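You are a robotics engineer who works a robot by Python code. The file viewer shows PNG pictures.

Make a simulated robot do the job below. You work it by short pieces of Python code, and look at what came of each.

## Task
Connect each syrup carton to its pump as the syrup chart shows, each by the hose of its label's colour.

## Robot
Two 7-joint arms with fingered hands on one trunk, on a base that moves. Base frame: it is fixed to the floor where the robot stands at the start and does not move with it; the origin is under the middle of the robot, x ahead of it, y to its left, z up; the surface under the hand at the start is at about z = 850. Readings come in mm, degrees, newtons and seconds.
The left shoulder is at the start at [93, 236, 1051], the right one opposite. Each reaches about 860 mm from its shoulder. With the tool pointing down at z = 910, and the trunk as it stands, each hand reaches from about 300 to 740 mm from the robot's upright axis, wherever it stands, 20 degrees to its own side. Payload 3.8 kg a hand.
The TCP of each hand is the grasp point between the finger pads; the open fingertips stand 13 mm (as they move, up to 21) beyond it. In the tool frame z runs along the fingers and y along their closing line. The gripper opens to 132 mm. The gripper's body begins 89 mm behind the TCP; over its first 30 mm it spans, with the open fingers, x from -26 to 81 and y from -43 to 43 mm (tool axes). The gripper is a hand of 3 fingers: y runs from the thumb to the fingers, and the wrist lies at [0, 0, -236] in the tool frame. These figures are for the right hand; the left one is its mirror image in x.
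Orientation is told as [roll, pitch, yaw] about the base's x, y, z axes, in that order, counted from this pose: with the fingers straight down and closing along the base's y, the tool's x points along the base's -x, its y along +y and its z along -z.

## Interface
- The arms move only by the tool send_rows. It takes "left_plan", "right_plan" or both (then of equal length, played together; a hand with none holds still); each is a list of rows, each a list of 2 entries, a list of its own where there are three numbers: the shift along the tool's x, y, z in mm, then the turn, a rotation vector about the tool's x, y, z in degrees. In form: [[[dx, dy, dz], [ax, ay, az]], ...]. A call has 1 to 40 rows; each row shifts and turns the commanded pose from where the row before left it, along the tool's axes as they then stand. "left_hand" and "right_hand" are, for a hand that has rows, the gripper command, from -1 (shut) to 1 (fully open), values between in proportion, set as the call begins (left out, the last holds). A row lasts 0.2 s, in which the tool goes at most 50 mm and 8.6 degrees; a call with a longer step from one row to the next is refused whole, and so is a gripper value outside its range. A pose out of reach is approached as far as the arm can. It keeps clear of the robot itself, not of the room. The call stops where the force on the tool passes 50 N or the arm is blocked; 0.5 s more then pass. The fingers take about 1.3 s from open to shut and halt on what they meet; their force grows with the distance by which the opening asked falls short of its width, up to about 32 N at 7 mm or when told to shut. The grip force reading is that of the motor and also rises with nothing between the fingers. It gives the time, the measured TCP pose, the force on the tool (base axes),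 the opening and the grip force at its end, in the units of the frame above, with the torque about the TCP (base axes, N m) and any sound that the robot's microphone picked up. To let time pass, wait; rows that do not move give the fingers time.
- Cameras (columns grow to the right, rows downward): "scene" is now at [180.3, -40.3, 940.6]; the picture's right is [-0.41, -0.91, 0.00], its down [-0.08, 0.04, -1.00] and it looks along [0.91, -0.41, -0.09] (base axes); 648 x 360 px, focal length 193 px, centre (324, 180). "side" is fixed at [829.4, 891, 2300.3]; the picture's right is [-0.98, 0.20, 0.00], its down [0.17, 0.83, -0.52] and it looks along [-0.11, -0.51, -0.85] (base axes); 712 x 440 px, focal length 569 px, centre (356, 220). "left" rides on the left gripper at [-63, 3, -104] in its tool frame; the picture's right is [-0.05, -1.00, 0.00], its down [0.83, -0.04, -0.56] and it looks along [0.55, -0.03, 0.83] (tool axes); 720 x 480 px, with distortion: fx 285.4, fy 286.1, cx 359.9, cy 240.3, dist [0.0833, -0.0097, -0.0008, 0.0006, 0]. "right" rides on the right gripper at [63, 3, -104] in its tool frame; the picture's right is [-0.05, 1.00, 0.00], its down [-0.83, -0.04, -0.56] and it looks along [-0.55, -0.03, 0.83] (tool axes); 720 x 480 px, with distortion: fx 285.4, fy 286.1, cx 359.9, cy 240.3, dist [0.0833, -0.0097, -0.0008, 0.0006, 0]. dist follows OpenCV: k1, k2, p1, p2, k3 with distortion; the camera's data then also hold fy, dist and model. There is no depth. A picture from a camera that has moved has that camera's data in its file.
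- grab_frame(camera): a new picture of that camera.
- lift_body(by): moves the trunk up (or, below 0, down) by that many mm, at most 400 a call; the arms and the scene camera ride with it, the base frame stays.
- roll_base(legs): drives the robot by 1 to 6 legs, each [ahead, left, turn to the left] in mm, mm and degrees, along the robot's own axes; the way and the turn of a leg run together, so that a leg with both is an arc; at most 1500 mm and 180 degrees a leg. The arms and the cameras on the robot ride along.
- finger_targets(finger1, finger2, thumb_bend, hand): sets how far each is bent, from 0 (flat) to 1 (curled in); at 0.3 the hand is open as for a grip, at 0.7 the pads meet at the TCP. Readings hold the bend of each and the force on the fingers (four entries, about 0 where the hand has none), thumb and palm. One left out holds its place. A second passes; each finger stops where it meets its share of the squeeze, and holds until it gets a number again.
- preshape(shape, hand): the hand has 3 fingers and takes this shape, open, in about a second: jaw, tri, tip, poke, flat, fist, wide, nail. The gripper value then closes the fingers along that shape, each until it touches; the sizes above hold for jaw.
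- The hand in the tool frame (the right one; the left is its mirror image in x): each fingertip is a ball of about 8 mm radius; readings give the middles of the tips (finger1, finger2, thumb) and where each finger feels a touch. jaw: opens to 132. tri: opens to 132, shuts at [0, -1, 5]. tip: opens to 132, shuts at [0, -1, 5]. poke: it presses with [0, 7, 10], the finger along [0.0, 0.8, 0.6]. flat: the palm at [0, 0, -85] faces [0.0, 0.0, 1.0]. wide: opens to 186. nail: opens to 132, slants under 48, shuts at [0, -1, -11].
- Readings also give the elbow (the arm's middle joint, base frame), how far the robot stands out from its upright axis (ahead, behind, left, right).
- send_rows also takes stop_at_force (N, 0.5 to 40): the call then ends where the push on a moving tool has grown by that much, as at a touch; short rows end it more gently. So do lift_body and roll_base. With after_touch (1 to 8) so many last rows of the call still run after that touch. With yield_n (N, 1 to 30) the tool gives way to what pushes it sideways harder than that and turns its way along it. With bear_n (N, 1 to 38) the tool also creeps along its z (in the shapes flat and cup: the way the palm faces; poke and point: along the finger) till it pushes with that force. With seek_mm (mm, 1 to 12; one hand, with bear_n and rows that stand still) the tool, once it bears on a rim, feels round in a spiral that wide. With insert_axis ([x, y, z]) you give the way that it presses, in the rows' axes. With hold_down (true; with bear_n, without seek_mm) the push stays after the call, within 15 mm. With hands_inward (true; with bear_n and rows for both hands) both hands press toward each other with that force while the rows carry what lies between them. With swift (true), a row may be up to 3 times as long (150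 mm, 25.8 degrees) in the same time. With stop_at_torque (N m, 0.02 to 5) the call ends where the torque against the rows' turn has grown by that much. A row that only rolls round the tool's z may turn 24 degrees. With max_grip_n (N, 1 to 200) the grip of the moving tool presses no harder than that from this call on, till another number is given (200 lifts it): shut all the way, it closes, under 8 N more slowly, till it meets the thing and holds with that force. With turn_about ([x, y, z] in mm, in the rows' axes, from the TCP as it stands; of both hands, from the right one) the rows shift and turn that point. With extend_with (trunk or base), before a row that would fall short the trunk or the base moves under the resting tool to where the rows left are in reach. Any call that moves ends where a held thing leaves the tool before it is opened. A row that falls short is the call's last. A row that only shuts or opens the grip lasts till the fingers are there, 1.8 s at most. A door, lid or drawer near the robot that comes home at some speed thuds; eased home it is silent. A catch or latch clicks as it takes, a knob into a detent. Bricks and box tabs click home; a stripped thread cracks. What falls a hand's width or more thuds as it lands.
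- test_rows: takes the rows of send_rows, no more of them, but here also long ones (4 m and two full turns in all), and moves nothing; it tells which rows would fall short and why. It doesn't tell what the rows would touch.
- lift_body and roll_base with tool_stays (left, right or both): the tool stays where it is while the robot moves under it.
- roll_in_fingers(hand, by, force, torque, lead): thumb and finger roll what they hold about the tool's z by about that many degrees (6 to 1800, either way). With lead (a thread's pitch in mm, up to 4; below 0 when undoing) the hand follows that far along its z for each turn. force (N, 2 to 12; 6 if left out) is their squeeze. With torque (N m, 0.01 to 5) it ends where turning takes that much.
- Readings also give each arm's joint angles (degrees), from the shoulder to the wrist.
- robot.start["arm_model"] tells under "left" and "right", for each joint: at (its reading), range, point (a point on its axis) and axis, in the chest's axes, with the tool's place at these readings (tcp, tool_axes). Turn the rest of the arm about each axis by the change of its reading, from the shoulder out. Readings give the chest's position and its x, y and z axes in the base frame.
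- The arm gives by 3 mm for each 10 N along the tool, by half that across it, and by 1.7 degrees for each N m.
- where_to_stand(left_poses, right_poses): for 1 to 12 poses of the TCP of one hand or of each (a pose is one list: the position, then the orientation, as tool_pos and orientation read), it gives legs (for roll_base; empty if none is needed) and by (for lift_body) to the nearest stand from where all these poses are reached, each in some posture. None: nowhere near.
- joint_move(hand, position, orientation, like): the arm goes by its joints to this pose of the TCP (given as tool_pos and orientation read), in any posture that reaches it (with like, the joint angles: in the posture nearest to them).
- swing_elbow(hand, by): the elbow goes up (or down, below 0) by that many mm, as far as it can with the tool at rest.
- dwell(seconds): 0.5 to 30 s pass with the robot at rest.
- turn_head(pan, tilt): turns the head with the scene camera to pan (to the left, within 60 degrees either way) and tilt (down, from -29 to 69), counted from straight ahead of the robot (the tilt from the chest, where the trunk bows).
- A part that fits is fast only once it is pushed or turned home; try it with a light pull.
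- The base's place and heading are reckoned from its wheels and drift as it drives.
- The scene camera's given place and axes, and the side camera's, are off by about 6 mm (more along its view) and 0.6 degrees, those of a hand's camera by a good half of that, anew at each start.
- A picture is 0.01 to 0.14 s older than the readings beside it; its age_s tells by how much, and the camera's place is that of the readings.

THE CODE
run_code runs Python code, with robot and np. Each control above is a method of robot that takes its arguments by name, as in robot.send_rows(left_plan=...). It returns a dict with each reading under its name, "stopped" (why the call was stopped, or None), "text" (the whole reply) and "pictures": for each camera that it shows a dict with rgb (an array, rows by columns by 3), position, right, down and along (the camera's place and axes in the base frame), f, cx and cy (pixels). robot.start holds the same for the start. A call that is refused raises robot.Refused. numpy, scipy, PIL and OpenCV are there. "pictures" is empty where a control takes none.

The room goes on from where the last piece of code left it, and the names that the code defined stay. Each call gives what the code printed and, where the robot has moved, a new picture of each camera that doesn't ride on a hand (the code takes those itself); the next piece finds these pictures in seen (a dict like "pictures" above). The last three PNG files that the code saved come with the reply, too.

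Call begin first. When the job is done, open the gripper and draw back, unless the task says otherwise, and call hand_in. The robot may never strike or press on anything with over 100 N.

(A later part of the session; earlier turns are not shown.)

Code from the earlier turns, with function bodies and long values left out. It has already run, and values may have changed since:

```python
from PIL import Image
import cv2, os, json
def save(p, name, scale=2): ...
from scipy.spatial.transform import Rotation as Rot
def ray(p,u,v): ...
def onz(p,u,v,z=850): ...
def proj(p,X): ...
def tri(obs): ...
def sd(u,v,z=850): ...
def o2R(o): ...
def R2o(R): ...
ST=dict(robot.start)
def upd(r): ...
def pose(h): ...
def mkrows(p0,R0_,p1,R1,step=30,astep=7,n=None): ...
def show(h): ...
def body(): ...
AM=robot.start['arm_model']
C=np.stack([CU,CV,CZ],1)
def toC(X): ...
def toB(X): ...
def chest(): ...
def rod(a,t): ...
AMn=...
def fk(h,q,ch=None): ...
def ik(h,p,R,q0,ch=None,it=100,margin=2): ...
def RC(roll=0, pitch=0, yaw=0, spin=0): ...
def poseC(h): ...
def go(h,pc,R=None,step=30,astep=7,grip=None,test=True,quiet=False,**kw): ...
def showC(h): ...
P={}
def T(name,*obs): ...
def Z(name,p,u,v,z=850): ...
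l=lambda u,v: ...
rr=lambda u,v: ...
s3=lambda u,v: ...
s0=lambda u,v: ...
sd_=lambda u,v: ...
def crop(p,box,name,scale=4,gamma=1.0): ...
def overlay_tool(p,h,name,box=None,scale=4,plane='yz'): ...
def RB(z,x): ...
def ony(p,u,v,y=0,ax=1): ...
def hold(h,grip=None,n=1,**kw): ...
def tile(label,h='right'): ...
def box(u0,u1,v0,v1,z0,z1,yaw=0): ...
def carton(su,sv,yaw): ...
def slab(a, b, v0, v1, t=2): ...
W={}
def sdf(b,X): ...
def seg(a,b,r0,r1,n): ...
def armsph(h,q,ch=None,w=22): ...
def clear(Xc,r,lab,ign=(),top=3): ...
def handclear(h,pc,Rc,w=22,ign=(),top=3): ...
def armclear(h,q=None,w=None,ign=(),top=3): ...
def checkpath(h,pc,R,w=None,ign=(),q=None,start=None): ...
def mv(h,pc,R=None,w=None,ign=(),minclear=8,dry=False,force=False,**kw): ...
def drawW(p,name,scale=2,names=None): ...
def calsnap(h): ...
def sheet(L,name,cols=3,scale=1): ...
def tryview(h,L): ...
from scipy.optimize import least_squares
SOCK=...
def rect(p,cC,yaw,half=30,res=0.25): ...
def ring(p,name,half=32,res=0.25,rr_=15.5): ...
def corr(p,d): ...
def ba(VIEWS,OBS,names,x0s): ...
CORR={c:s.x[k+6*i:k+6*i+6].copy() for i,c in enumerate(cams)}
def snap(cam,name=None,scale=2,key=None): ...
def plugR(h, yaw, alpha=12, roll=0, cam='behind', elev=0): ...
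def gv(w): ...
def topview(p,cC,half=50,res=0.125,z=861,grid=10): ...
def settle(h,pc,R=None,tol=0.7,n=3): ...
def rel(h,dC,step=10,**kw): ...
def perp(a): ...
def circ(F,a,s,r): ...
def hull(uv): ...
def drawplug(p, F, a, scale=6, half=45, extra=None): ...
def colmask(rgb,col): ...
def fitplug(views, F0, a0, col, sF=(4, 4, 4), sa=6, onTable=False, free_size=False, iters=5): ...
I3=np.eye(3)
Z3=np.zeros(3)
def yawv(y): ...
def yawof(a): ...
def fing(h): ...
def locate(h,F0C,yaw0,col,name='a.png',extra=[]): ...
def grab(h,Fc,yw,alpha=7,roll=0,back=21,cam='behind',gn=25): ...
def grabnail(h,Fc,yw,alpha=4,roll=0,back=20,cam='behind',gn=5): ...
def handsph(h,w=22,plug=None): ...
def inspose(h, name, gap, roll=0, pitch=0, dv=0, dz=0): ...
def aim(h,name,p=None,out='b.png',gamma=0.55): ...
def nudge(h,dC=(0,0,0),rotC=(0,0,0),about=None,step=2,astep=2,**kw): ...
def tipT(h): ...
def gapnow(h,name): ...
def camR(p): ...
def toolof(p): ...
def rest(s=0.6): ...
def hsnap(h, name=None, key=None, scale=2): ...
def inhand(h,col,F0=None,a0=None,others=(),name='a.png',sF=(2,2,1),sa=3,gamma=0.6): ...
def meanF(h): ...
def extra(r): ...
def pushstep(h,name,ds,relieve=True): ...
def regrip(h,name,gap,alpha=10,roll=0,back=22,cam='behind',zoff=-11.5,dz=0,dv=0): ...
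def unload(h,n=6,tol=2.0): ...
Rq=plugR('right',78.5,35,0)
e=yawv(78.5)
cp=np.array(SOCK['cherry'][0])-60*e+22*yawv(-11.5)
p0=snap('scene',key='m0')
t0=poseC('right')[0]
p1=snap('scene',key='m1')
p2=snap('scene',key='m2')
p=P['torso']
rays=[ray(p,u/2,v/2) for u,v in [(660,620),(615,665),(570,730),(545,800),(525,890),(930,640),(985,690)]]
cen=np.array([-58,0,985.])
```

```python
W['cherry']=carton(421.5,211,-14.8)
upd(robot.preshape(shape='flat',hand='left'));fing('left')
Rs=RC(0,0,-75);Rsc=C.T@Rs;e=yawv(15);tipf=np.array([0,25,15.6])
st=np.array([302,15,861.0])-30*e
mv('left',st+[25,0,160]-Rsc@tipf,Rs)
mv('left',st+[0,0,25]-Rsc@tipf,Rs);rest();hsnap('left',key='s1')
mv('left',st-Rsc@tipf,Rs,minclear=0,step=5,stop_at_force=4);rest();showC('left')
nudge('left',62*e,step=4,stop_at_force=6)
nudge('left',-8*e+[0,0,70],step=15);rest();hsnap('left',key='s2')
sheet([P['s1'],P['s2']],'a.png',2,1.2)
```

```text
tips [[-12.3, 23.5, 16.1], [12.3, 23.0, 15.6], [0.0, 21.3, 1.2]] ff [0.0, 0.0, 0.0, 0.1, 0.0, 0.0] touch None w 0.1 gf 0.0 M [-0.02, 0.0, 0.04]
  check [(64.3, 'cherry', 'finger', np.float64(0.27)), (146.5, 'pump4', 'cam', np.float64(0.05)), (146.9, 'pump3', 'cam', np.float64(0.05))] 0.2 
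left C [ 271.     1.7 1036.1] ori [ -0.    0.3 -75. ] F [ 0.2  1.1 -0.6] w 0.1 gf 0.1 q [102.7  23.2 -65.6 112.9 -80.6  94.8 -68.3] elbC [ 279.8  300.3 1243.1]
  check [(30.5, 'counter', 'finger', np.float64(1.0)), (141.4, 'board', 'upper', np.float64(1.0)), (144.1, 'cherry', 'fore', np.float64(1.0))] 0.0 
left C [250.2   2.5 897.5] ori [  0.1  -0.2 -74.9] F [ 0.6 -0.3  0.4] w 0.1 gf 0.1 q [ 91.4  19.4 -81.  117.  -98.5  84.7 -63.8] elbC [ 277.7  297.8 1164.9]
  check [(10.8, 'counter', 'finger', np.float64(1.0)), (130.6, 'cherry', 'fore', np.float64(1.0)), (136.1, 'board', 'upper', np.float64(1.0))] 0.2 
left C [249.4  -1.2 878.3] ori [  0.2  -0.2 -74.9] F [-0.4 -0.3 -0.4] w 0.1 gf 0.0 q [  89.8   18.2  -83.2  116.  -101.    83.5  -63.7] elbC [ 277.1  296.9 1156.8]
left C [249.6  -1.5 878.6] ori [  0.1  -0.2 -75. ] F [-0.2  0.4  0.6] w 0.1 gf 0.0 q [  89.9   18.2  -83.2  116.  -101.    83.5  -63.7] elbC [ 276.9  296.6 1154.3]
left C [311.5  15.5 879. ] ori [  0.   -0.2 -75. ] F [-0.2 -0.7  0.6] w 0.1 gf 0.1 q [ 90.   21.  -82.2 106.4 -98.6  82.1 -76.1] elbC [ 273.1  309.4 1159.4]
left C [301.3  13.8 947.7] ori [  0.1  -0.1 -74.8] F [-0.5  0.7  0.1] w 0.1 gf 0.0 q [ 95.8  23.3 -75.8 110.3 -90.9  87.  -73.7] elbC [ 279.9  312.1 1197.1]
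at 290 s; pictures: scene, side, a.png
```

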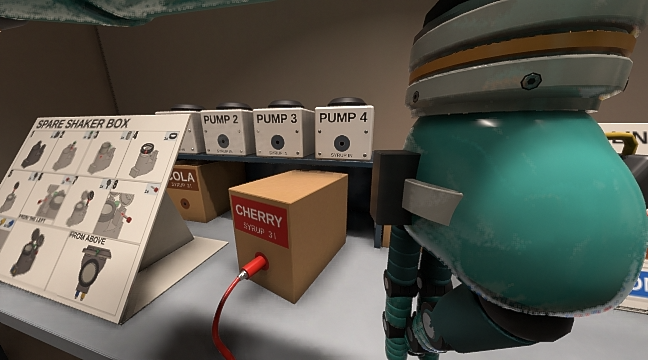

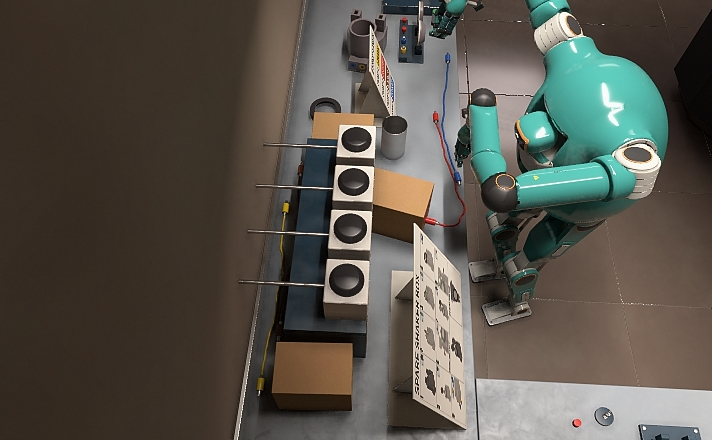

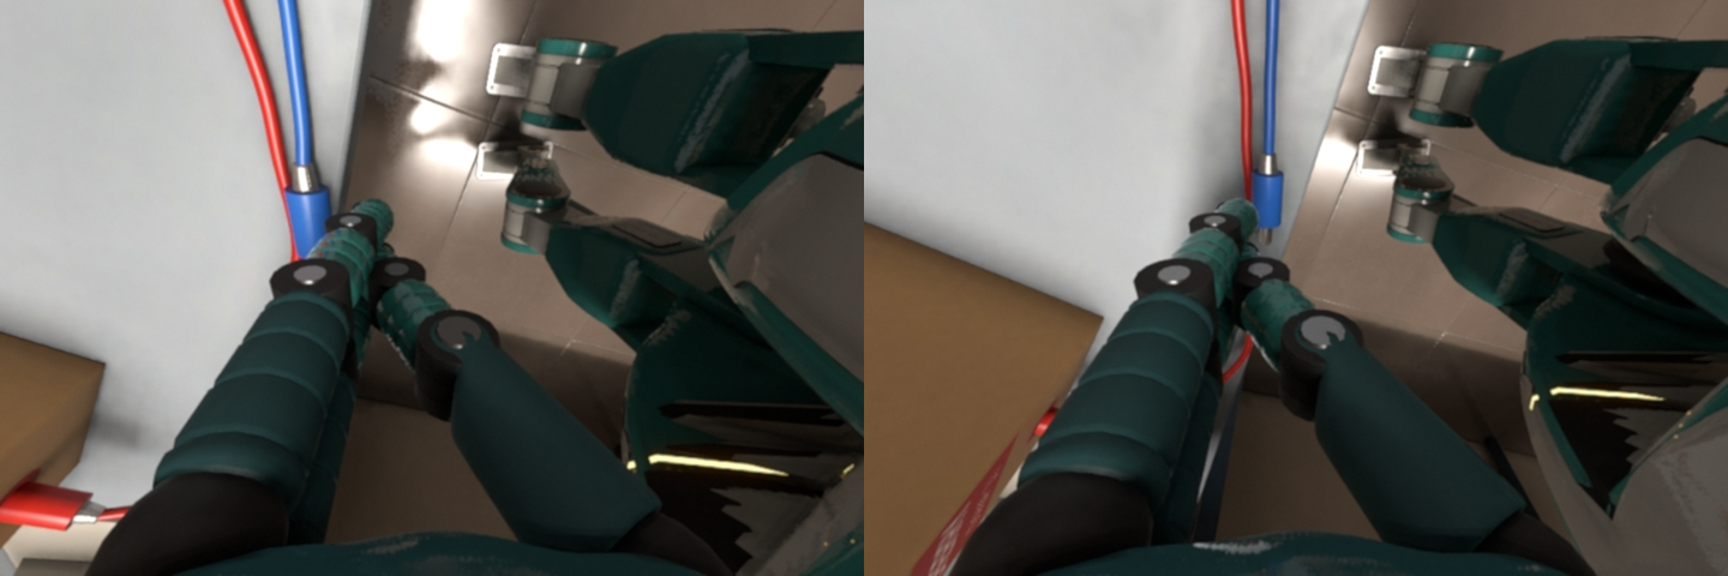

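```python
p=P['s2'];print('blue',toC(onz(p,(1268-864)/1.2,200/1.2,859)))
mv('left',[330,100,1130],RC(0,-5,-40),quiet=True)
mv('left',toC([420,300,1260]),o2R([0,-45,0]))
upd(robot.preshape(shape='jaw',hand='left'))
DR=dict(R=np.eye(3),t=np.zeros(3))   # true = R@reported+t
RAW={}
def upd(r):
    for k,v in r.items():
        if k=='pictures':continue
        RAW[k]=v
        if v is not None:
            if k.endswith(('_tool_pos','_elbow')) or k=='chest position': v=list(DR['R']@np.array(v)+DR['t'])
            elif k.endswith('_orientation'): v=list(R2o(DR['R']@o2R(v)))
            elif k.endswith(('_wrist_force','_mean force','_moment')): v=list(np.round(DR['R']@np.array(v),2))
            elif k=='chest axes': v=(np.array(v)@DR['R'].T).tolist()
        ST[k]=v
    if r.get('stopped'): print('STOPPED:',r['stopped'])
    if r.get('heard'): print('HEARD:',r['heard'])
    return r
def meanF(h):
    r=upd(robot.dwell(seconds=0.5));k=h+'_mean force'
    return toC(ST[k] if k in r else ST[h+'_wrist_force'])
def drift(p,R,t):
    q=dict(p);q['position']=R@p['position']+t
    for k in('right','down','along'):q[k]=R@p[k]
    return q
def snap(cam,name=None,scale=2,key=None):
    p=corr(robot.grab_frame(camera=cam)['pictures'][cam],CORR[cam]);p['cam']=cam
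    if cam!='side':p=drift(p,DR['R'],DR['t'])
    if key is not None:P[key]=p
    if name: save(p,name,scale)
    return p
def basepose():
    x,y,hd=RAW['robot x, y, heading'];X=toC(DR['R']@[x,y,0]+DR['t']);return X[0],X[1],hd+15+yawof(DR['R'][:,0])
RAW.update({k:v for k,v in ST.items()});print(basepose())
def stance(tu,tv,hd,zc=1183):
    # torso centre (tu,tv), heading hd in counter frame -> axis position and chest pose (base frame)
    ax=np.array([tu,tv,0])+65*yawv(hd);Rz=C@Rot.from_euler('z',hd,degrees=True).as_matrix()
    x=np.interp(zc,[1050,1183],[46,-17.6]);pit=np.interp(zc,[1050,1183],[29,7])
    return ax,(toB(ax)+Rz@[x,0,zc],Rz@Rot.from_euler('y',pit,degrees=True).as_matrix())
def bestik(h,pc,R,ch,w=22,ign=(),q0=None,n=14,seed=0,armonly=True):
    rng=np.random.default_rng(seed);lo,hi=AMn[h]['rng'].T;out=[]
    base=np.array(q0 if q0 is not None else AM[h]['at'],float)
    for i in range(n):
        q,e=ik(h,toB(pc),R,np.clip(base+(rng.normal(size=7)*[25,25,30,15,30,15,50] if i else 0),lo+3,hi-3),ch,it=60)
        if e<1:
            X,r,lab=armsph(h,q,ch,w);k=-17 if armonly else 0;c=clear(toC(X[k:]),r[k:],lab[k:],ign,1)[0]
            out.append((c,round(min((q-lo).min(),(hi-q).min())),q,toC(fk(h,q,ch)[2][3])))
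    out.sort(key=lambda o:-o[0][0]);return out
for hd,tv in[(15,150),(30,120),(30,170),(45,60),(45,120)]:
    ax,ch=stance(80,tv,hd);print('stance',hd,tv,ax)
    for pc,R in[([826,10,885],RC(0,0,60)),([826,10,885],RC(0,0,120)),([790,-140,850],RC(0,0,-90)),([520,-73,960],RC(0,0,0)),([560,-30,890],plugR('right',0,8))]:
        o=bestik('right',np.array(pc,float),R,ch,n=8);print('   ',pc,len(o),o[0] if o else None)
```

```text
blue [318.2  25.9 859. ]
  check [(120.5, 'cherry', 'finger', np.float64(0.05)), (145.2, 'board', 'finger', np.float64(0.62)), (207.5, 'ribR', 'finger', np.float64(0.76))] 0.0 
left C [ 326.5  398.8 1262.6] ori [  0.5 -45.2  14.4] F [ 0.3 -0.5 -0.2] w 0.1 gf 0.2 q [ 95.7  99.3 -45.8 127.7 -88.4  84.4 -34. ] elbC [ -44.7  536.3 1315. ]
(np.float64(-0.48989794855663565), np.float64(0.28284271247461906), np.float64(15.0))
stance 15 150 [142.8 166.8   0. ]
    [826, 10, 885] 8 ((10.3, 'wall', 'fore'), 25, array([  75.5,   39. ,  -47.6,   37.3,   68.1,  -90.3, -125.5]), array([ 543.5,  -88.5, 1130.5]))
    [826, 10, 885] 0 None
    [790, -140, 850] 8 ((41.3, 'schart', 'fore'), 2, array([  96.2,   58.4, -132.3,   54. ,  -41.5,   56.3, -170. ]), array([ 530.5, -165.4, 1233.2]))
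    [520, -73, 960] 8 ((115.5, 'schart', 'fore'), 9, array([ 92.4,  99.8, -91.8, 135.1,  95.5, -72.3, -22.2]), array([ 385. , -325.1, 1284.2]))
    [560, -30, 890] 8 ((71.2, 'pump4', 'fore'), 12, array([ 86.5,  86.1, -96.5, 131.7,  75.1, -63.8,  -7.2]), array([ 446.7, -288. , 1252.4]))
stance 30 120 [136.3 152.5   0. ]
    [826, 10, 885] 8 ((10.3, 'wall', 'fore'), 38, array([  72.9,   70.1,  -74.5,   64.2,   96. ,  -77.3, -111. ]), array([ 580.9, -150.3, 1183.5]))
    [826, 10, 885] 0 None
    [790, -140, 850] 8 ((46.4, 'wall', 'fore'), 5, array([ 100.9,   80.4, -141.6,   72.2,  -45.7,   47.9, -164.5]), array([ 557.8, -182. , 1270.6]))
    [520, -73, 960] 7 ((118.9, 'schart', 'fore'), 2, array([  9.8, 139.8, -28.7, 142. , 113.4, -39.7, -30.7]), array([ 395.4, -230.5, 1417.8]))
    [560, -30, 890] 8 ((71.2, 'pump4', 'fore'), 3, array([ 45.3, 104.2, -59.8, 141.2,  73.1, -64.1,  -2.1]), array([ 470.9, -293. , 1255.3]))
stance 30 170 [136.3 202.5   0. ]
    [826, 10, 885] 8 ((10.3, 'wall', 'fore'), 31, array([  59.1,   71.9,  -52.5,   64.7,   86.1,  -84.3, -115.6]), array([ 564.9, -133.1, 1152.8]))
    [826, 10, 885] 0 None
    [790, -140, 850] 8 ((46.3, 'wall', 'fore'), 2, array([  94. ,   85.6, -133.7,   68.2,  -48.1,   51.2, -170. ]), array([ 545.1, -160.1, 1257.3]))
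    [520, -73, 960] 8 ((119.2, 'schart', 'fore'), 2, array([ 40.7, 135. , -60.1, 141.7, 105.8, -50.2, -37.5]), array([ 355.1, -241.3, 1380.6]))
    [560, -30, 890] 8 ((71.3, 'pump4', 'fore'), 6, array([ -12.1,   66.4,   16.8,  138.1,   65.6, -100.3,  -26.2]), array([ 379.7, -282.8, 1061.7]))
stance 45 60 [126. 106.   0.]
    [826, 10, 885] 8 ((10.2, 'wall', 'fore'), 49, array([  79.9,   89.3,  -98.2,   76.9,  109.2,  -64.3, -106. ]), array([ 610.5, -159.4, 1241.4]))
    [826, 10, 885] 8 ((10.2, 'wall', 'fore'), 9, array([  45.8,   84.9,  -47.2,   76.2,   91.8,  -79.4, -163.1]), array([ 604.4, -183.8, 1175. ]))
    [790, -140, 850] 8 ((46.4, 'wall', 'fore'), 3, array([ 104.1,  101.3, -144.5,   83.3,  121.9,  -46.8,   25.5]), array([ 573.2, -215.1, 1278.6]))
    [520, -73, 960] 0 None
    [560, -30, 890] 0 None
stance 45 120 [126. 166.   0.]
    [826, 10, 885] 8 ((10.3, 'wall', 'fore'), 46, array([  53.3,   94.8,  -67.7,   77.7,  103.9,  -69. , -110.5]), array([ 591.2, -146.6, 1221. ]))
    [826, 10, 885] 8 ((10.1, 'wall', 'fore'), 2, array([  48.6,   94.1,  -61.1,   77.5,  102.1,  -70.7, -170. ]), array([ 590.4, -149.2, 1214. ]))
    [790, -140, 850] 8 ((46.4, 'wall', 'fore'), 39, array([ 52.9, 107.6, -92. ,  80.3, 121.9, -50.8,  18.1]), array([ 552.8, -190.3, 1261.9]))
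    [520, -73, 960] 0 None
    [560, -30, 890] 0 None
at 296 s; pictures: scene, side
```

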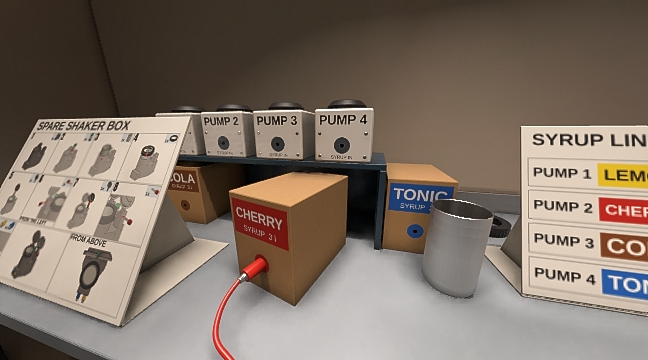

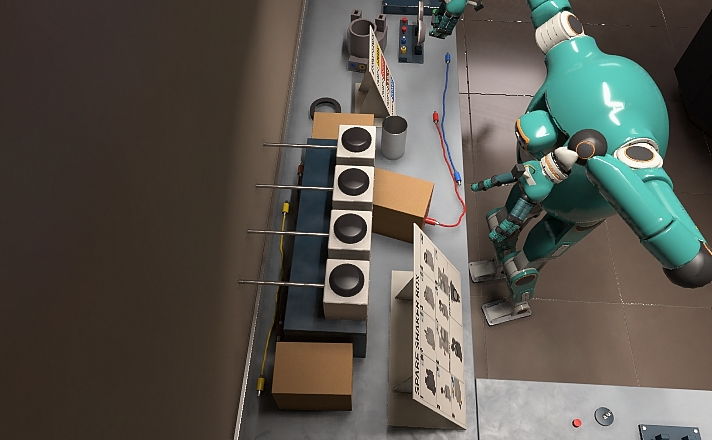

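```python
mv('right',toC([380,-300,1275]),o2R([0,-35,10]),grip=1)
def driveto(u,v,hd,**kw):
    bu,bv,bh=basepose();legs=[]
    dh=hd-bh
    if abs(dh)>0.3:legs.append([0,0,float(dh)])
    dd=Rot.from_euler('z',-hd,degrees=True).apply([u-bu,v-bv,0])
    if np.hypot(*dd[:2])>2:legs.append([float(dd[0]),float(dd[1]),0])
    print('legs',np.round(legs,1).tolist());r=upd(robot.roll_base(legs=legs,**kw));print(np.array(basepose()));return r
def localize(pics,names=('p1','p2','p3','p4'),apply=True,half=45):
    obs=[]
    for p in pics:
        for n in names:
            g=ring(p,n)
            if g and g['inl']>0.8 and g['con']>25 and 14<g['r']<17: obs.append((p,n,g))
    piv=toB([576,320,0])
    def TR(x): R=Rot.from_euler('z',x[2],degrees=True).as_matrix();return R,piv-R@piv+toB([x[0],x[1],0])
    def f(x):
        R,t=TR(x);r=[]
        for p,n,g in obs:
            q=drift(p,R,t);X=toB(SOCK[n][0]);k=np.linalg.norm(X-q['position'])/q['f']
            r.append((proj(q,X)[0]-g['uv'])*k/0.8)
        return np.concatenate(r+[x/[15,15,1.0]])
    s=least_squares(f,np.zeros(3),loss='soft_l1');sd=np.sqrt(np.diag(np.linalg.inv(s.jac.T@s.jac)))
    print('localize',[(p['cam'],n,round(g['r'],1)) for p,n,g in obs],'corr',np.round(s.x,2).tolist(),'sd',np.round(sd,2).tolist(),'res',np.round(s.fun[:-3],1))
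    if apply:
        R,t=TR(s.x);DR['R']=R@DR['R'];DR['t']=R@DR['t']+t;upd({k:v for k,v in RAW.items() if k not in('stopped','heard')})
    print('base',np.array(basepose()))
driveto(95,140,30)
upd(robot.turn_head(pan=-30,tilt=5));rest()
p1=snap('scene');p2=hsnap('right');localize([p1,p2]);drawW(p2,'r.png');showC('right');showC('left')
```

```text
check [(193.4, 'schart', 'finger', np.float64(0.2)), (248.5, 'cup', 'finger', np.float64(0.2)), (274.9, 'tonic', 'finger', np.float64(0.2))] 0.0 
right C [ 440.8 -188.9 1273.1] ori [ -0.3 -34.7  25.3] F [ 0.8 -0.4  0.7] w 131.2 gf 0.1 q [128.8 102.7 -77.6 122.4 108.8 -85.8 -49.4] elbC [ 203.1 -491.5 1339.3]
legs [[0.0, 0.0, 15.0], [152.6, 73.3, 0.0]]
[ 95.7 142.6  30.6]
localize [('scene', 'p2', np.float64(15.4)), ('scene', 'p3', np.float64(15.4)), ('scene', 'p4', np.float64(15.4)), ('right', 'p1', np.float64(15.0)), ('right', 'p2', np.float64(15.0)), ('right', 'p3', np.float64(15.2))] corr [-0.19, -0.15, 0.11] sd [0.33, 0.37, 0.14] res [-0.1 -0.4 -0.  -0.2  0.3 -0.2 -0.1 -0.3  0.1  0.2  0.1  0.3]
base [ 96.  141.7  30.7]
right C [ 571.5   76.6 1272.6] ori [ -0.2 -35.1  40.5] F [-0.4 -0.1 -0.2] w 131.2 gf 0.1 q [128.7 102.9 -77.6 122.6 108.6 -85.5 -49.2] elbC [ 424.9 -277.9 1339.8]
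left C [ 304.6  610.6 1261.4] ori [  0.7 -45.1  29.7] F [0.9 0.  0.1] w 131.3 gf 0.1 q [ 95.8  99.2 -45.8 127.6 -88.3  84.6 -34.1] elbC [ -90.3  647.6 1313.3]
at 302 s; pictures: scene, side, r.png
```

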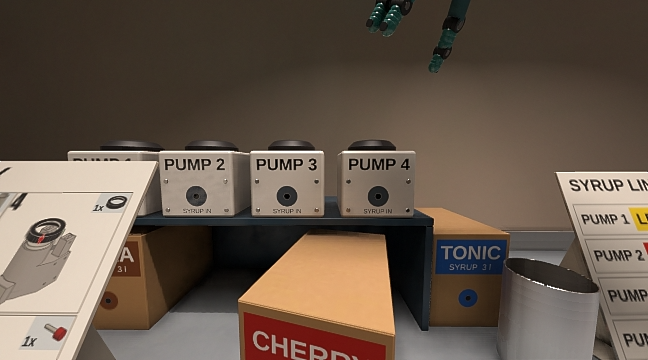

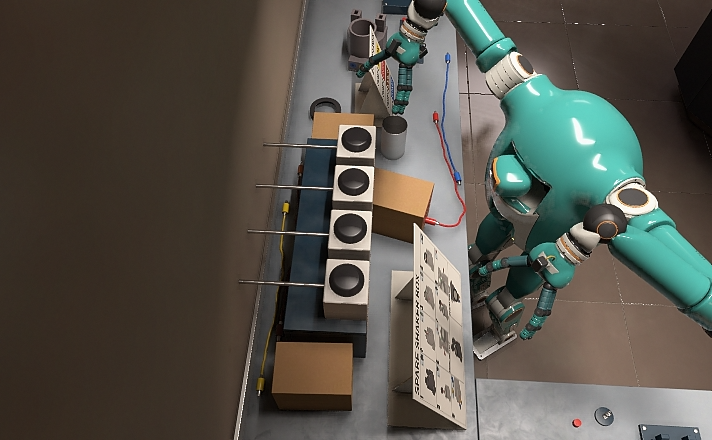

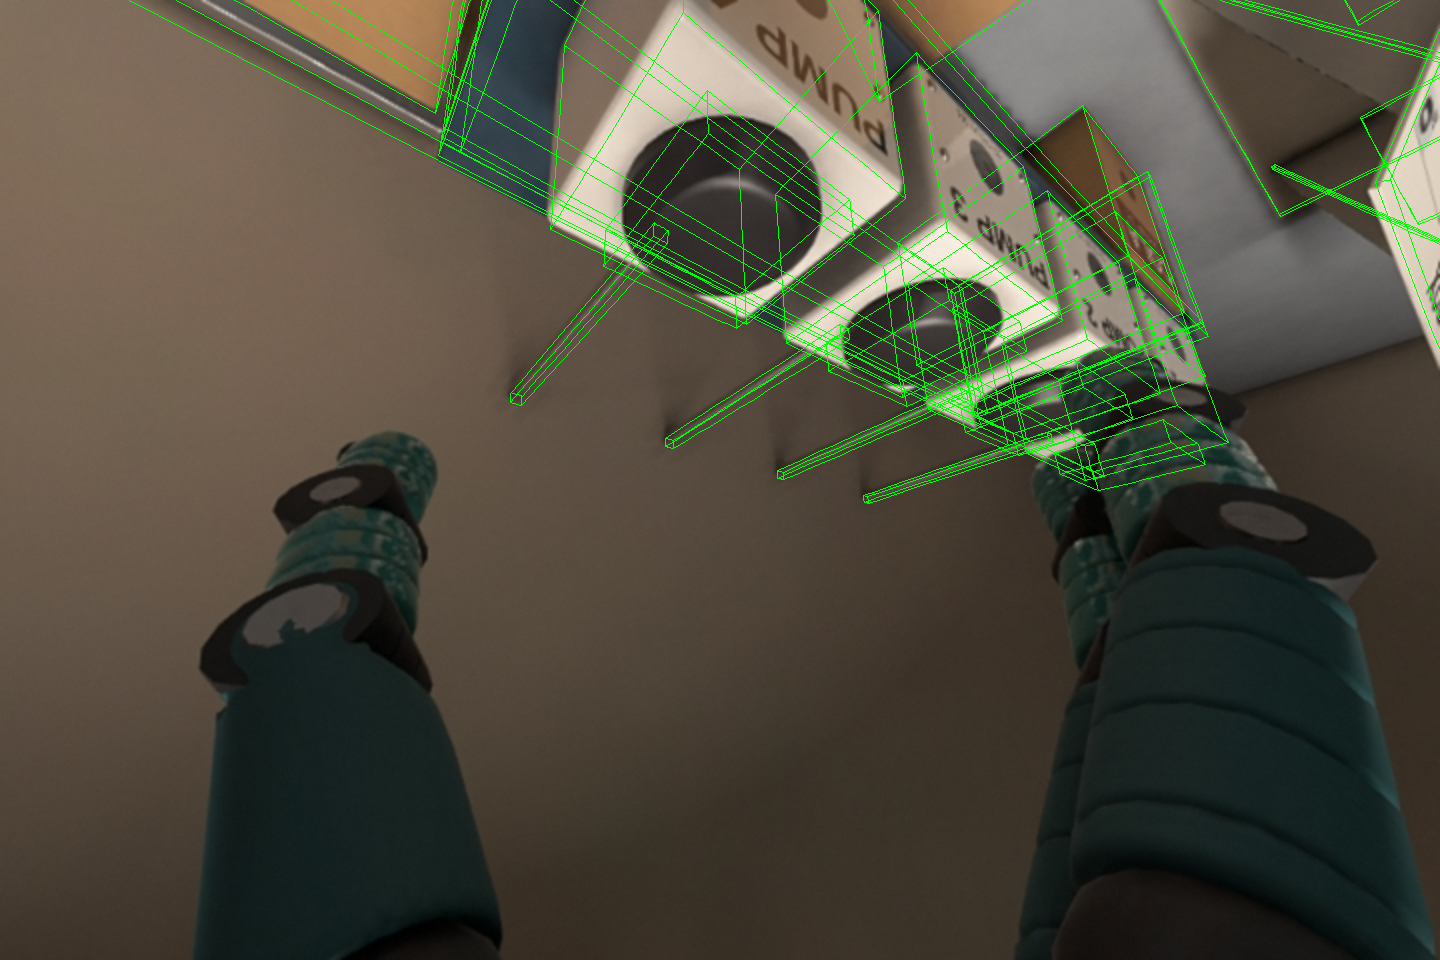

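```python
driveto(132,160,30.6,stop_at_force=10)
rest();localize([snap('scene'),hsnap('right')])
hold('right',gv(30),2)
mv('right',[730,-60,1170],RC(0,-20,70))
mv('right',[795,-40,1080],RC(-3,-5,90))
rest();p=hsnap('right',key='b1');Image.fromarray(((cv2.resize(p['rgb'],None,fx=2,fy=2,interpolation=cv2.INTER_CUBIC)/255.)**0.7*255).astype(np.uint8)).save('r.png');drawW(p,'a.png')
```

```text
legs [[40.3, -2.6, 0.0]]
[134.9 157.3  30.5]
localize [('scene', 'p2', np.float64(15.5)), ('scene', 'p3', np.float64(15.4)), ('scene', 'p4', np.float64(15.4)), ('right', 'p3', np.float64(15.2))] corr [-0.41, -0.26, 0.02] sd [0.61, 0.53, 0.45] res [-0.  -0.8 -0.3 -0.6 -0.1 -0.5 -0.1 -0.5]
base [134.7 156.9  30.5]
  check [(74.4, 'dome4', 'finger', np.float64(0.36)), (79.7, 'pump4', 'finger', np.float64(0.64)), (86.8, 'wall', 'thumb', np.float64(1.0))] 0.0 
right C [ 726.4  -60.1 1178.7] ori [ -0.1 -20.6  70.2] F [-0.3  0.7  0.5] w 29.3 gf 0.0 q [ 109.9  108.6  -87.    89.8  118.7  -88.9 -123. ] elbC [ 450.6 -281.8 1310.3]
  check [(16.0, 'wall', 'thumb', np.float64(1.0)), (59.6, 'tonic', 'finger', np.float64(1.0)), (68.6, 'shelftop', 'finger', np.float64(1.0))] 0.0 
right C [ 797.6  -40.5 1077.6] ori [-3.4 -4.9 90. ] F [ 0.8  0.1 -0.4] w 29.3 gf 0.0 q [ 103.4   90.5  -96.2   76.1  110.9  -84.5 -144.9] elbC [ 525.2 -208.8 1305.9]
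at 311 s; pictures: scene, side, r.png, a.png
```

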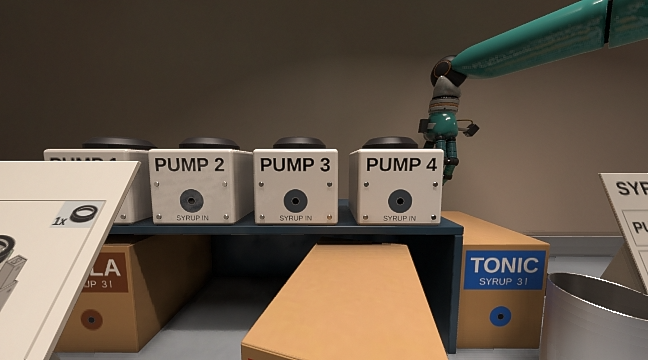

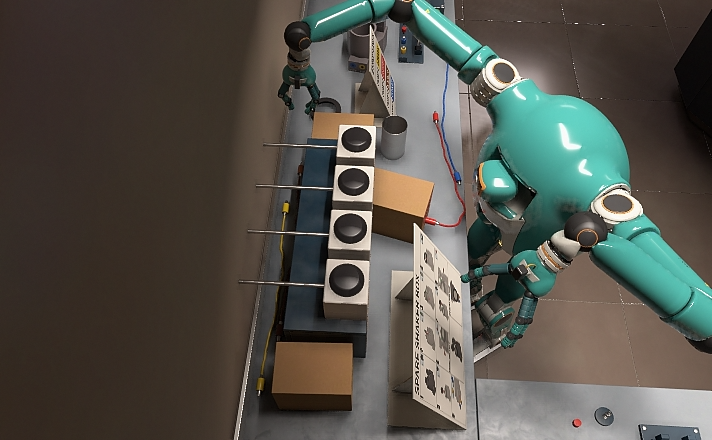

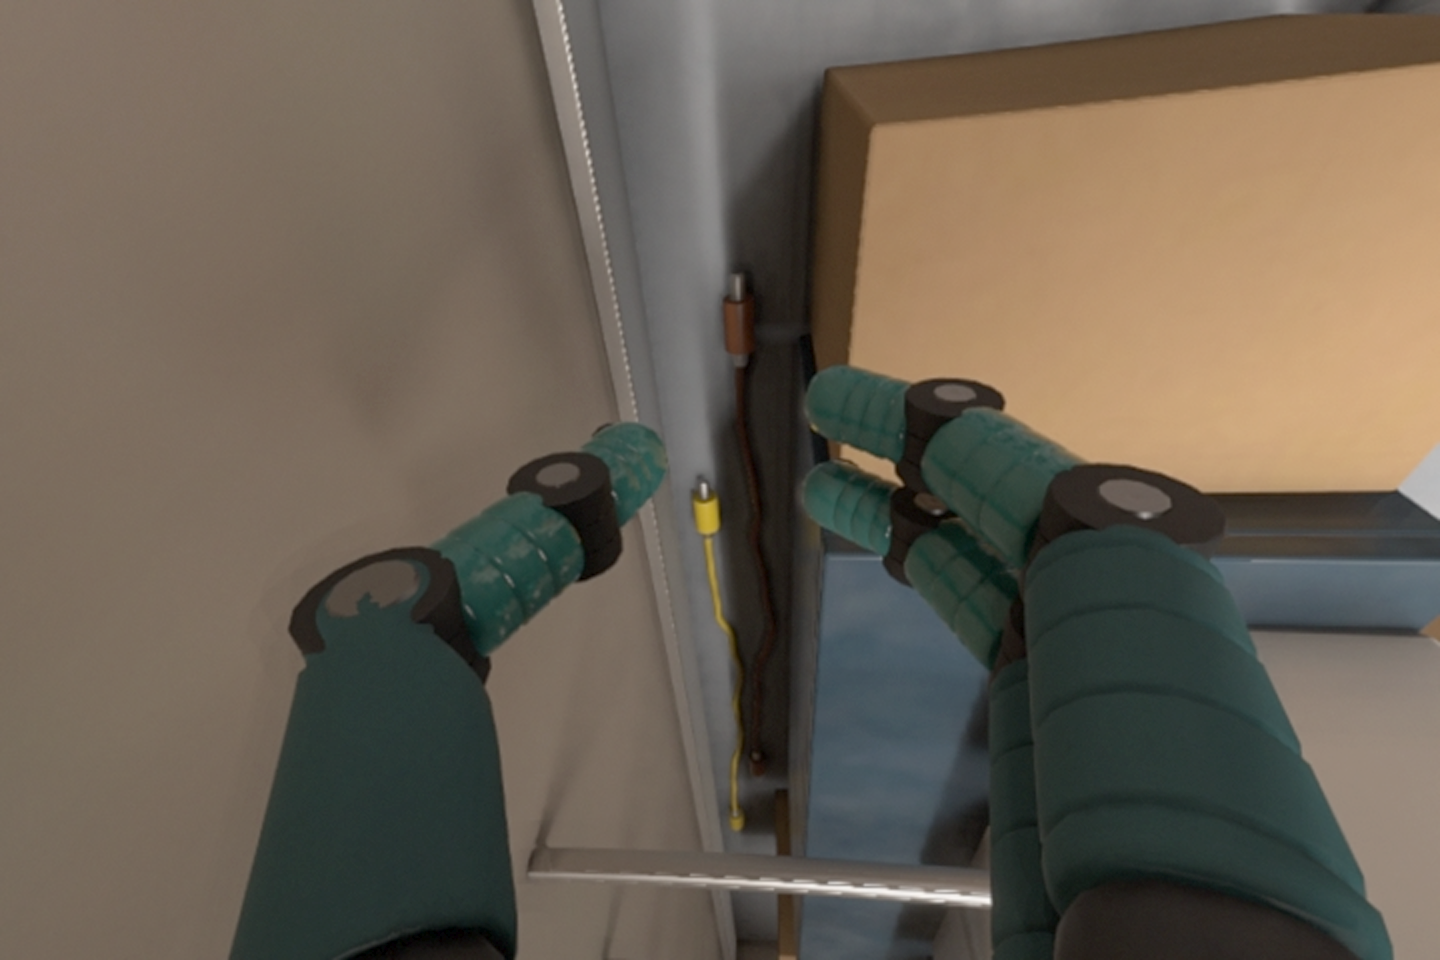

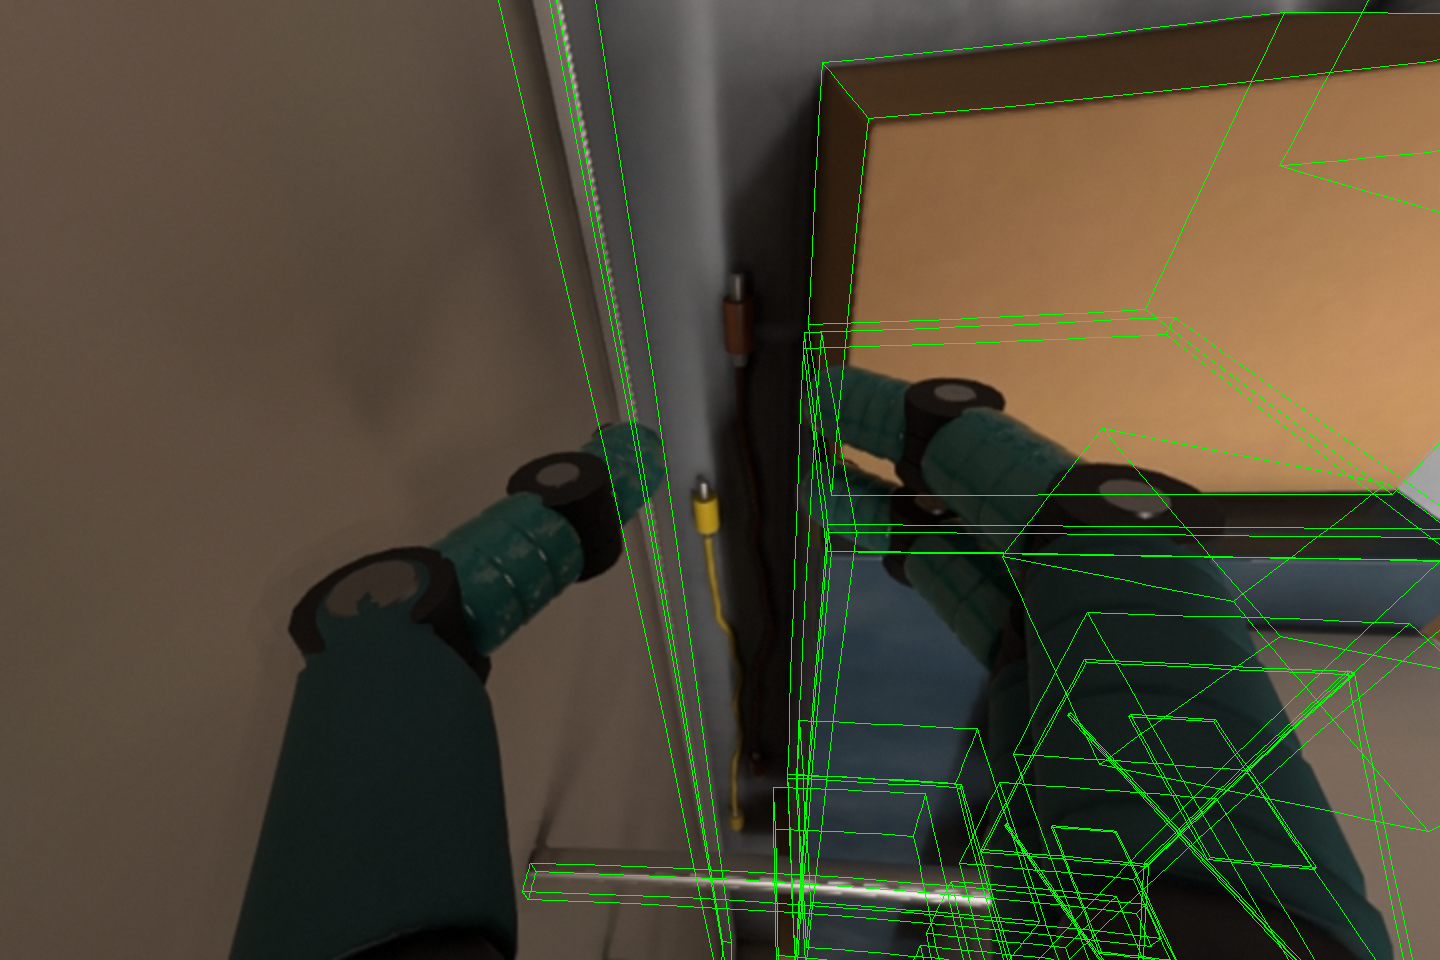

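```python
p=P['b1']
print('brown',toC(onz(p,739/2,293/2,858.5)),toC(onz(p,739/2,353/2,858.5)),'yellow',toC(onz(p,705/2,495/2,858.5)),toC(onz(p,708/2,530/2,858.5)),'far',toC(onz(p,758/2,765/2,858.5)),toC(onz(p,737/2,822/2,858.5)))
print('tonic BR',toC(onz(p,826/2,69/2)),toC(onz(p,874/2,124/2,1005)),'shelf',toC(onz(p,803/2,335/2)),toC(onz(p,826/2,558/2,1030)),'splash foot',toC(onz(p,612/2,130/2)),toC(onz(p,652/2,400/2)))
for u,v in[(535,10),(618,420),(537,860)]:
    o,dd=ray(p,u/2,v/2);o=toC(o);dd=toC(dd);print([ (z,round((o+dd*(z-o[2])/dd[2])[0],1)) for z in(890,900,910,920,1105)])
F,a=fitplug([(p,I3,Z3)],toB([805,12,858.5]),toB(yawv(-90)),'brown',onTable=True,sF=(10,10,10),sa=8);print(toC(F),yawof(toC(a)))
Image.fromarray(((drawplug(p,F,a)/255.)**0.6*255).astype(np.uint8)).save('a.png')
W['wall']=box(873,1000,-2000,1300,0,2500);W['splash']=box(861,880,-2000,1250,850,915);W['tonic']=carton(585.3,-29.5,0)
def flatpose(tipC,yaw,lean=0,tilt=0):
    Rc=Rot.from_euler('y',-lean,degrees=True).as_matrix()@Rot.from_euler('x',tilt,degrees=True).as_matrix()@o2R([0,0,yaw])
    return np.array(tipC,float)-Rc@[0,25,15.6],Rc
for yaw in(55,60,65,70):
    for lean in(0,1.5,3):
        pc,Rc=flatpose([toC(F)[0],27,874],yaw,lean);print(yaw,lean,handclear('right',pc,Rc,'flat',ign=('counter',),top=4))
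```

```text
brown [805.2   7.3 858.5] [806.3  43.3 858.5] yellow [834.6 154.8 858.5] [834.8 190.  858.5] far [801.7 560.8 858.5] [831.5 715.3 858.5]
tonic BR [763.8 -87.2 850. ] [ 764.2  -88.6 1005. ] shelf [768.1  37.  850. ] [ 769.2   38.6 1030. ] splash foot [864.6 -69.4 850. ] [865.2  79.7 850. ]
[(890, np.float64(877.8)), (900, np.float64(874.7)), (910, np.float64(871.7)), (920, np.float64(868.6)), (1105, np.float64(811.8))]
[(890, np.float64(878.3)), (900, np.float64(875.2)), (910, np.float64(872.1)), (920, np.float64(869.0)), (1105, np.float64(811.9))]
[(890, np.float64(1102.8)), (900, np.float64(1091.8)), (910, np.float64(1080.8)), (920, np.float64(1069.8)), (1105, np.float64(866.5))]
fit n [48] rms 0.3 sd [0.3 0.3 0.2 0.9 0.2] L,r 29.99 8.38
[806.    9.7 858.7] -90.11813784743909
55 0 [(3.8, 'wall', 'palm'), (3.9, 'tonic', 'cam'), (17.4, 'shelfB', 'palm'), (17.4, 'shelfR', 'palm')]
55 1.5 [(0.6, 'tonic', 'cam'), (7.1, 'wall', 'palm'), (14.2, 'shelfB', 'palm'), (14.2, 'shelfR', 'palm')]
55 3 [(-2.7, 'tonic', 'cam'), (10.4, 'wall', 'palm'), (11.1, 'shelfB', 'palm'), (11.1, 'shelfR', 'palm')]
60 0 [(1.8, 'wall', 'palm'), (9.8, 'tonic', 'cam'), (17.5, 'shelfB', 'palm'), (17.5, 'shelfR', 'palm')]
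60 1.5 [(5.1, 'wall', 'palm'), (6.5, 'tonic', 'cam'), (14.4, 'shelfB', 'palm'), (14.4, 'shelfR', 'palm')]
60 3 [(3.2, 'tonic', 'cam'), (8.4, 'wall', 'palm'), (11.2, 'shelfB', 'palm'), (11.2, 'shelfR', 'palm')]
65 0 [(0.0, 'wall', 'palm'), (15.7, 'tonic', 'cam'), (17.7, 'shelfB', 'palm'), (17.7, 'shelfR', 'palm')]
65 1.5 [(3.3, 'wall', 'palm'), (12.5, 'tonic', 'cam'), (14.5, 'shelfB', 'palm'), (14.5, 'shelfR', 'palm')]
65 3 [(6.7, 'wall', 'palm'), (9.2, 'tonic', 'cam'), (11.3, 'shelfB', 'palm'), (11.3, 'shelfR', 'palm')]
70 0 [(-1.4, 'wall', 'palm'), (17.8, 'shelfB', 'palm'), (17.8, 'shelfR', 'palm'), (19.3, 'tonic', 'palm')]
70 1.5 [(1.9, 'wall', 'palm'), (14.6, 'shelfB', 'palm'), (14.6, 'shelfR', 'palm'), (16.0, 'tonic', 'palm')]
70 3 [(5.2, 'wall', 'palm'), (11.4, 'shelfB', 'palm'), (11.4, 'shelfR', 'palm'), (12.7, 'tonic', 'palm')]
at 311 s; pictures: a.png
```

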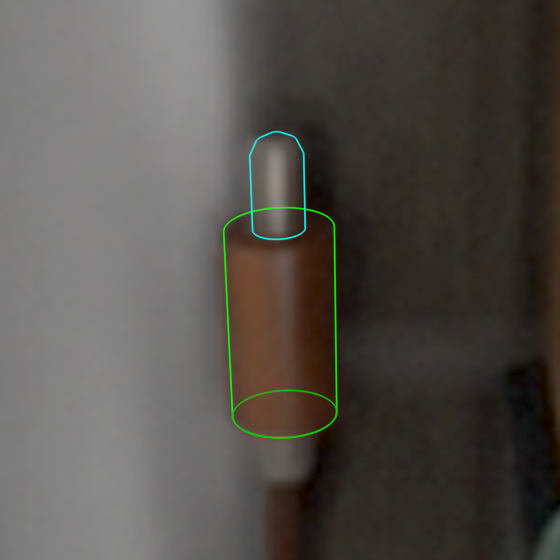

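```python
W['tonic']=carton(584.7,-29,0);W['splash']=box(863,880,-2000,1250,850,906)
mv('right',[780,-10,1090],RC(0,0,65))
upd(robot.preshape(shape='flat',hand='right'));fing('right')
pc,Rc=flatpose([806,25,1045],65,3.2);mv('right',pc,C@Rc,minclear=4,step=12);rest();settle('right',pc,C@Rc,tol=1);rest();showC('right')
pc,Rc=flatpose([806,25,905],65,3.2);mv('right',pc,C@Rc,minclear=4,step=5,stop_at_force=4);rest();showC('right');print(pc)
def bright(p,name,g=0.65,s=2): Image.fromarray(((cv2.resize(p['rgb'],None,fx=s,fy=s,interpolation=cv2.INTER_CUBIC)/255.)**g*255).astype(np.uint8)).save(name)
p=hsnap('right',key='b2');bright(p,'r.png');print(armclear('right'))
```

```text
check [(16.0, 'wall', 'thumb', np.float64(0.17)), (51.8, 'shelftop', 'finger', np.float64(1.0)), (59.4, 'tonic', 'finger', np.float64(0.17))] 0.3 
right C [ 780.1   -9.9 1091.3] ori [ 0.3  0.6 65. ] F [ 0.2 -0.  -0.1] w 29.3 gf 0.1 q [ 108.4   85.1  -99.7   75.7  111.   -90.7 -114.8] elbC [ 534.2 -177.6 1315.9]
  tips [[12.0, 22.2, 15.9], [-11.7, 22.0, 16.5], [-0.1, 20.0, 2.3]] ff [0.0, 0.1, 0.0, 0.0, 0.0, 0.1] touch [None, [-11.8, -2.9, 4.9], None] w 0.2 gf 0.1 M [np.float64(0.01), np.float64(0.01), np.float64(-0.01)]
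  check [(7.1, 'wall', 'palm', np.float64(1.0)), (28.1, 'shelftop', 'finger', np.float64(0.5)), (36.0, 'shelfB', 'finger', np.float64(0.75))] 0.0 
right C [ 826.4   13.7 1061.5] ori [-2.8 -1.2 65. ] F [0.4 1.5 0.3] w 0.2 gf 0.1 q [ 103.3   77.1  -98.5   65.2  109.3  -85.2 -118. ] elbC [ 558.4 -141.4 1299.2]
right C [ 827.9   16.3 1062.1] ori [-2.8 -1.2 64.6] F [ 0.1 -0.8 -0.1] w 0.2 gf 0.0 q [ 103.2   76.8  -98.3   64.9  109.2  -85.3 -117.4] elbC [ 561.3 -139.2 1297.6]
  check [(6.8, 'wall', 'palm', np.float64(0.11)), (11.3, 'shelftop', 'palm', np.float64(1.0)), (12.8, 'shelfB', 'palm', np.float64(1.0))] 0.3 
right C [828.6  13.4 922.9] ori [-2.9 -1.2 65. ] F [-0.7 -0.3 -0.1] w 0.2 gf 0.0 q [  89.9   73.9 -101.2   68.   108.5  -68.3 -116.2] elbC [ 572.5 -140.8 1248.1]
right C [828.6  13.6 922.6] ori [-2.9 -1.2 65. ] F [-0.4  0.2 -0.1] w 0.2 gf 0.1 q [  89.9   73.8 -101.2   68.   108.6  -68.3 -116.2] elbC [ 572.5 -140.8 1248.1]
[827.8  14.4 921.8]
[(6.8, 'wall', 'palm'), (11.7, 'shelftop', 'palm'), (13.2, 'shelfB', 'palm')]
at 325 s; pictures: scene, side, r.png
```

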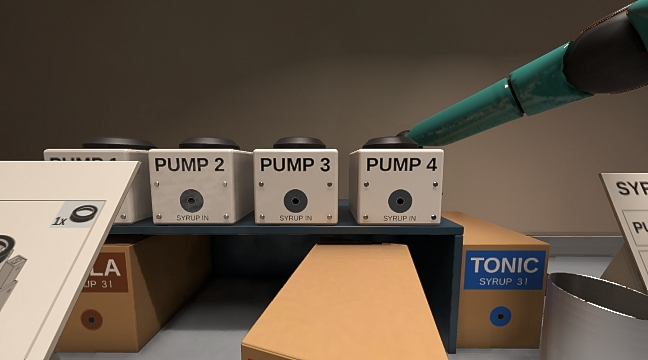

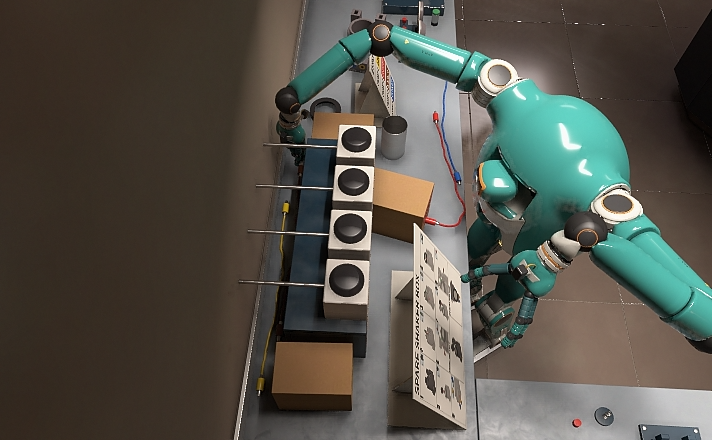

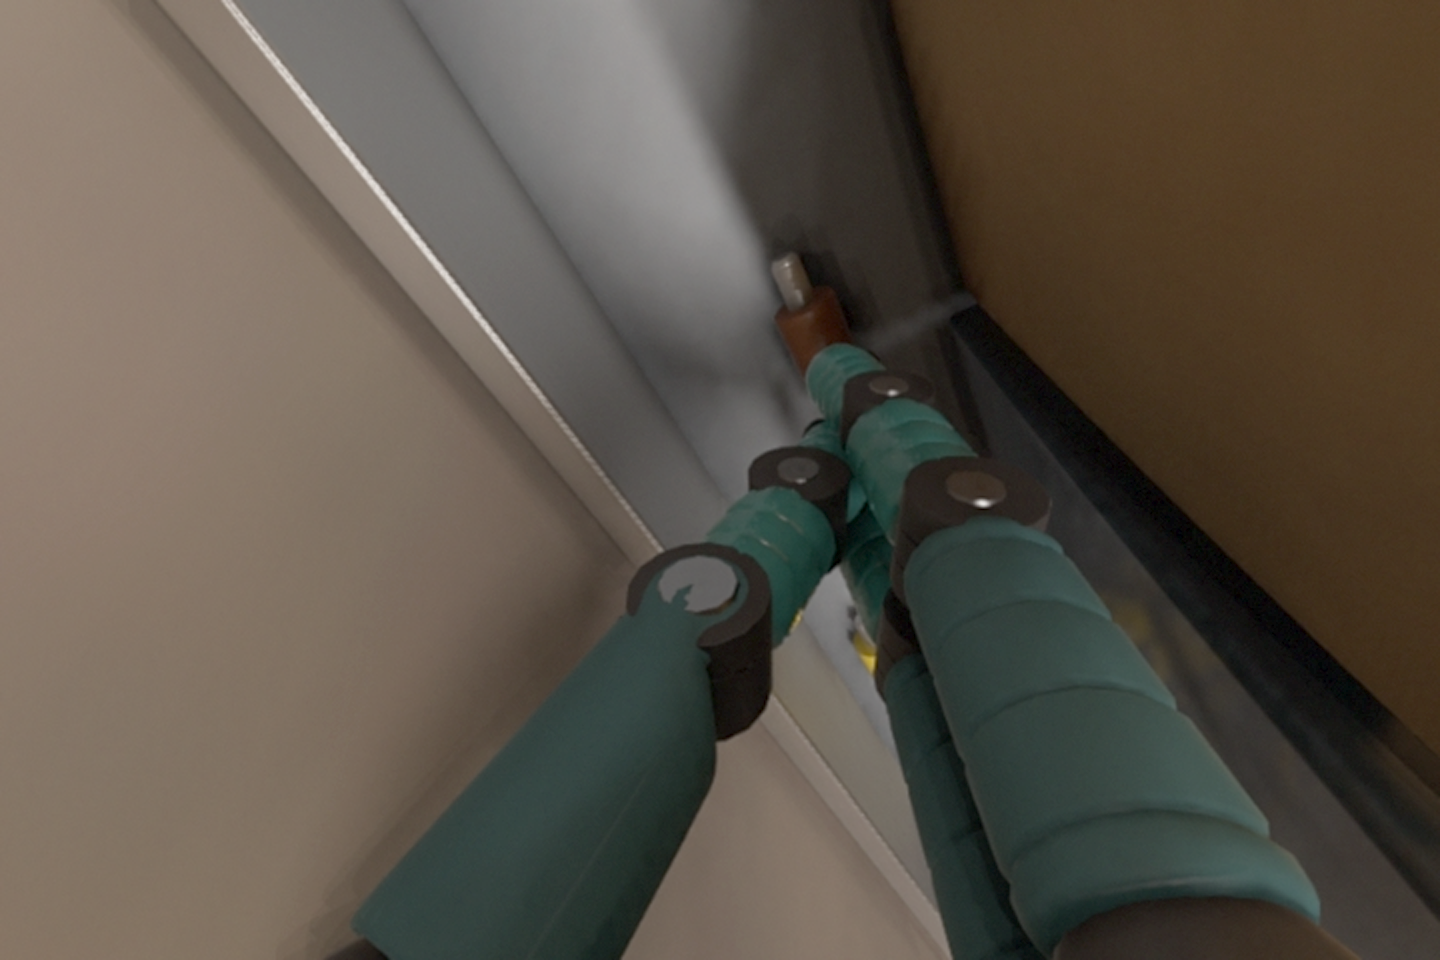

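```python
def tipsC(h):
    t,R=poseC(h);return np.array(ST[h+'_fingertips'])@R.T+t
F,a=fitplug([(p,I3,Z3)],toB([806,9.7,858.7]),toB(yawv(-90)),'brown',onTable=True,sF=(3,3,3),sa=2);print(toC(F),yawof(toC(a)))
Image.fromarray(((drawplug(p,F,a)/255.)**0.6*255).astype(np.uint8)).save('a.png')
tp=tipsC('right');print(tp);mid=tp[:2].mean(0);cen=toC(F-14*a)
nudge('right',[cen[0]-mid[0],cen[1]-mid[1],-20],step=4,stop_at_force=4);rest();print(tipsC('right'))
nudge('right',[0,0,-18],step=1.5,stop_at_force=2.5);rest();print(tipsC('right'));fing('right')
p=hsnap('right',key='b3');bright(p,'r.png')
```

```text
fit n [25] rms 0.35 sd [0.2 0.2 0.2 1.  0.2] L,r 30.0 8.44
[807.    9.6 858.7] -89.91409653398402
[[802.6  12.7 903.3]
 [815.2  34.8 904.1]
 [808.8  23.2 918.4]]
right C [825.7  12.4 902.1] ori [-2.8 -1.2 65.1] F [-1.1  0.2 -0.3] w 0.2 gf 0.2 q [  87.7   73.1 -100.9   67.7  108.1  -66.2 -116.1] elbC [ 578.7 -136.  1238.6]
[[800.   11.  883.9]
 [812.6  33.2 884.6]
 [806.2  21.6 898.9]]
STOPPED: stopped in row 9 (right hand): the force on the tool changed by as much as was asked; the commanded pose now lies on the row's line, as far along as the tool got
right C [826.1  13.  898.1] ori [-2.8 -1.3 65. ] F [1.  0.3 0.3] w 0.2 gf 0.1 q [  88.1   72.8 -102.7   67.8  109.   -65.  -116.1] elbC [ 576.1 -137.2 1239.1]
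[[800.1  11.6 884.2]
 [812.8  33.8 884.9]
 [806.3  22.2 899.2]]
  tips [[12.3, 23.6, 16.5], [-13.1, 21.5, 16.4], [-0.2, 21.7, 1.8]] ff [0.0, 0.1, 0.0, 0.1, 0.0, 0.0] touch [None, [-11.8, -2.9, 4.9], None] w 0.2 gf 0.1 M [np.float64(-0.01), np.float64(-0.0), np.float64(0.02)]
at 330 s; pictures: scene, side, a.png, r.png
```

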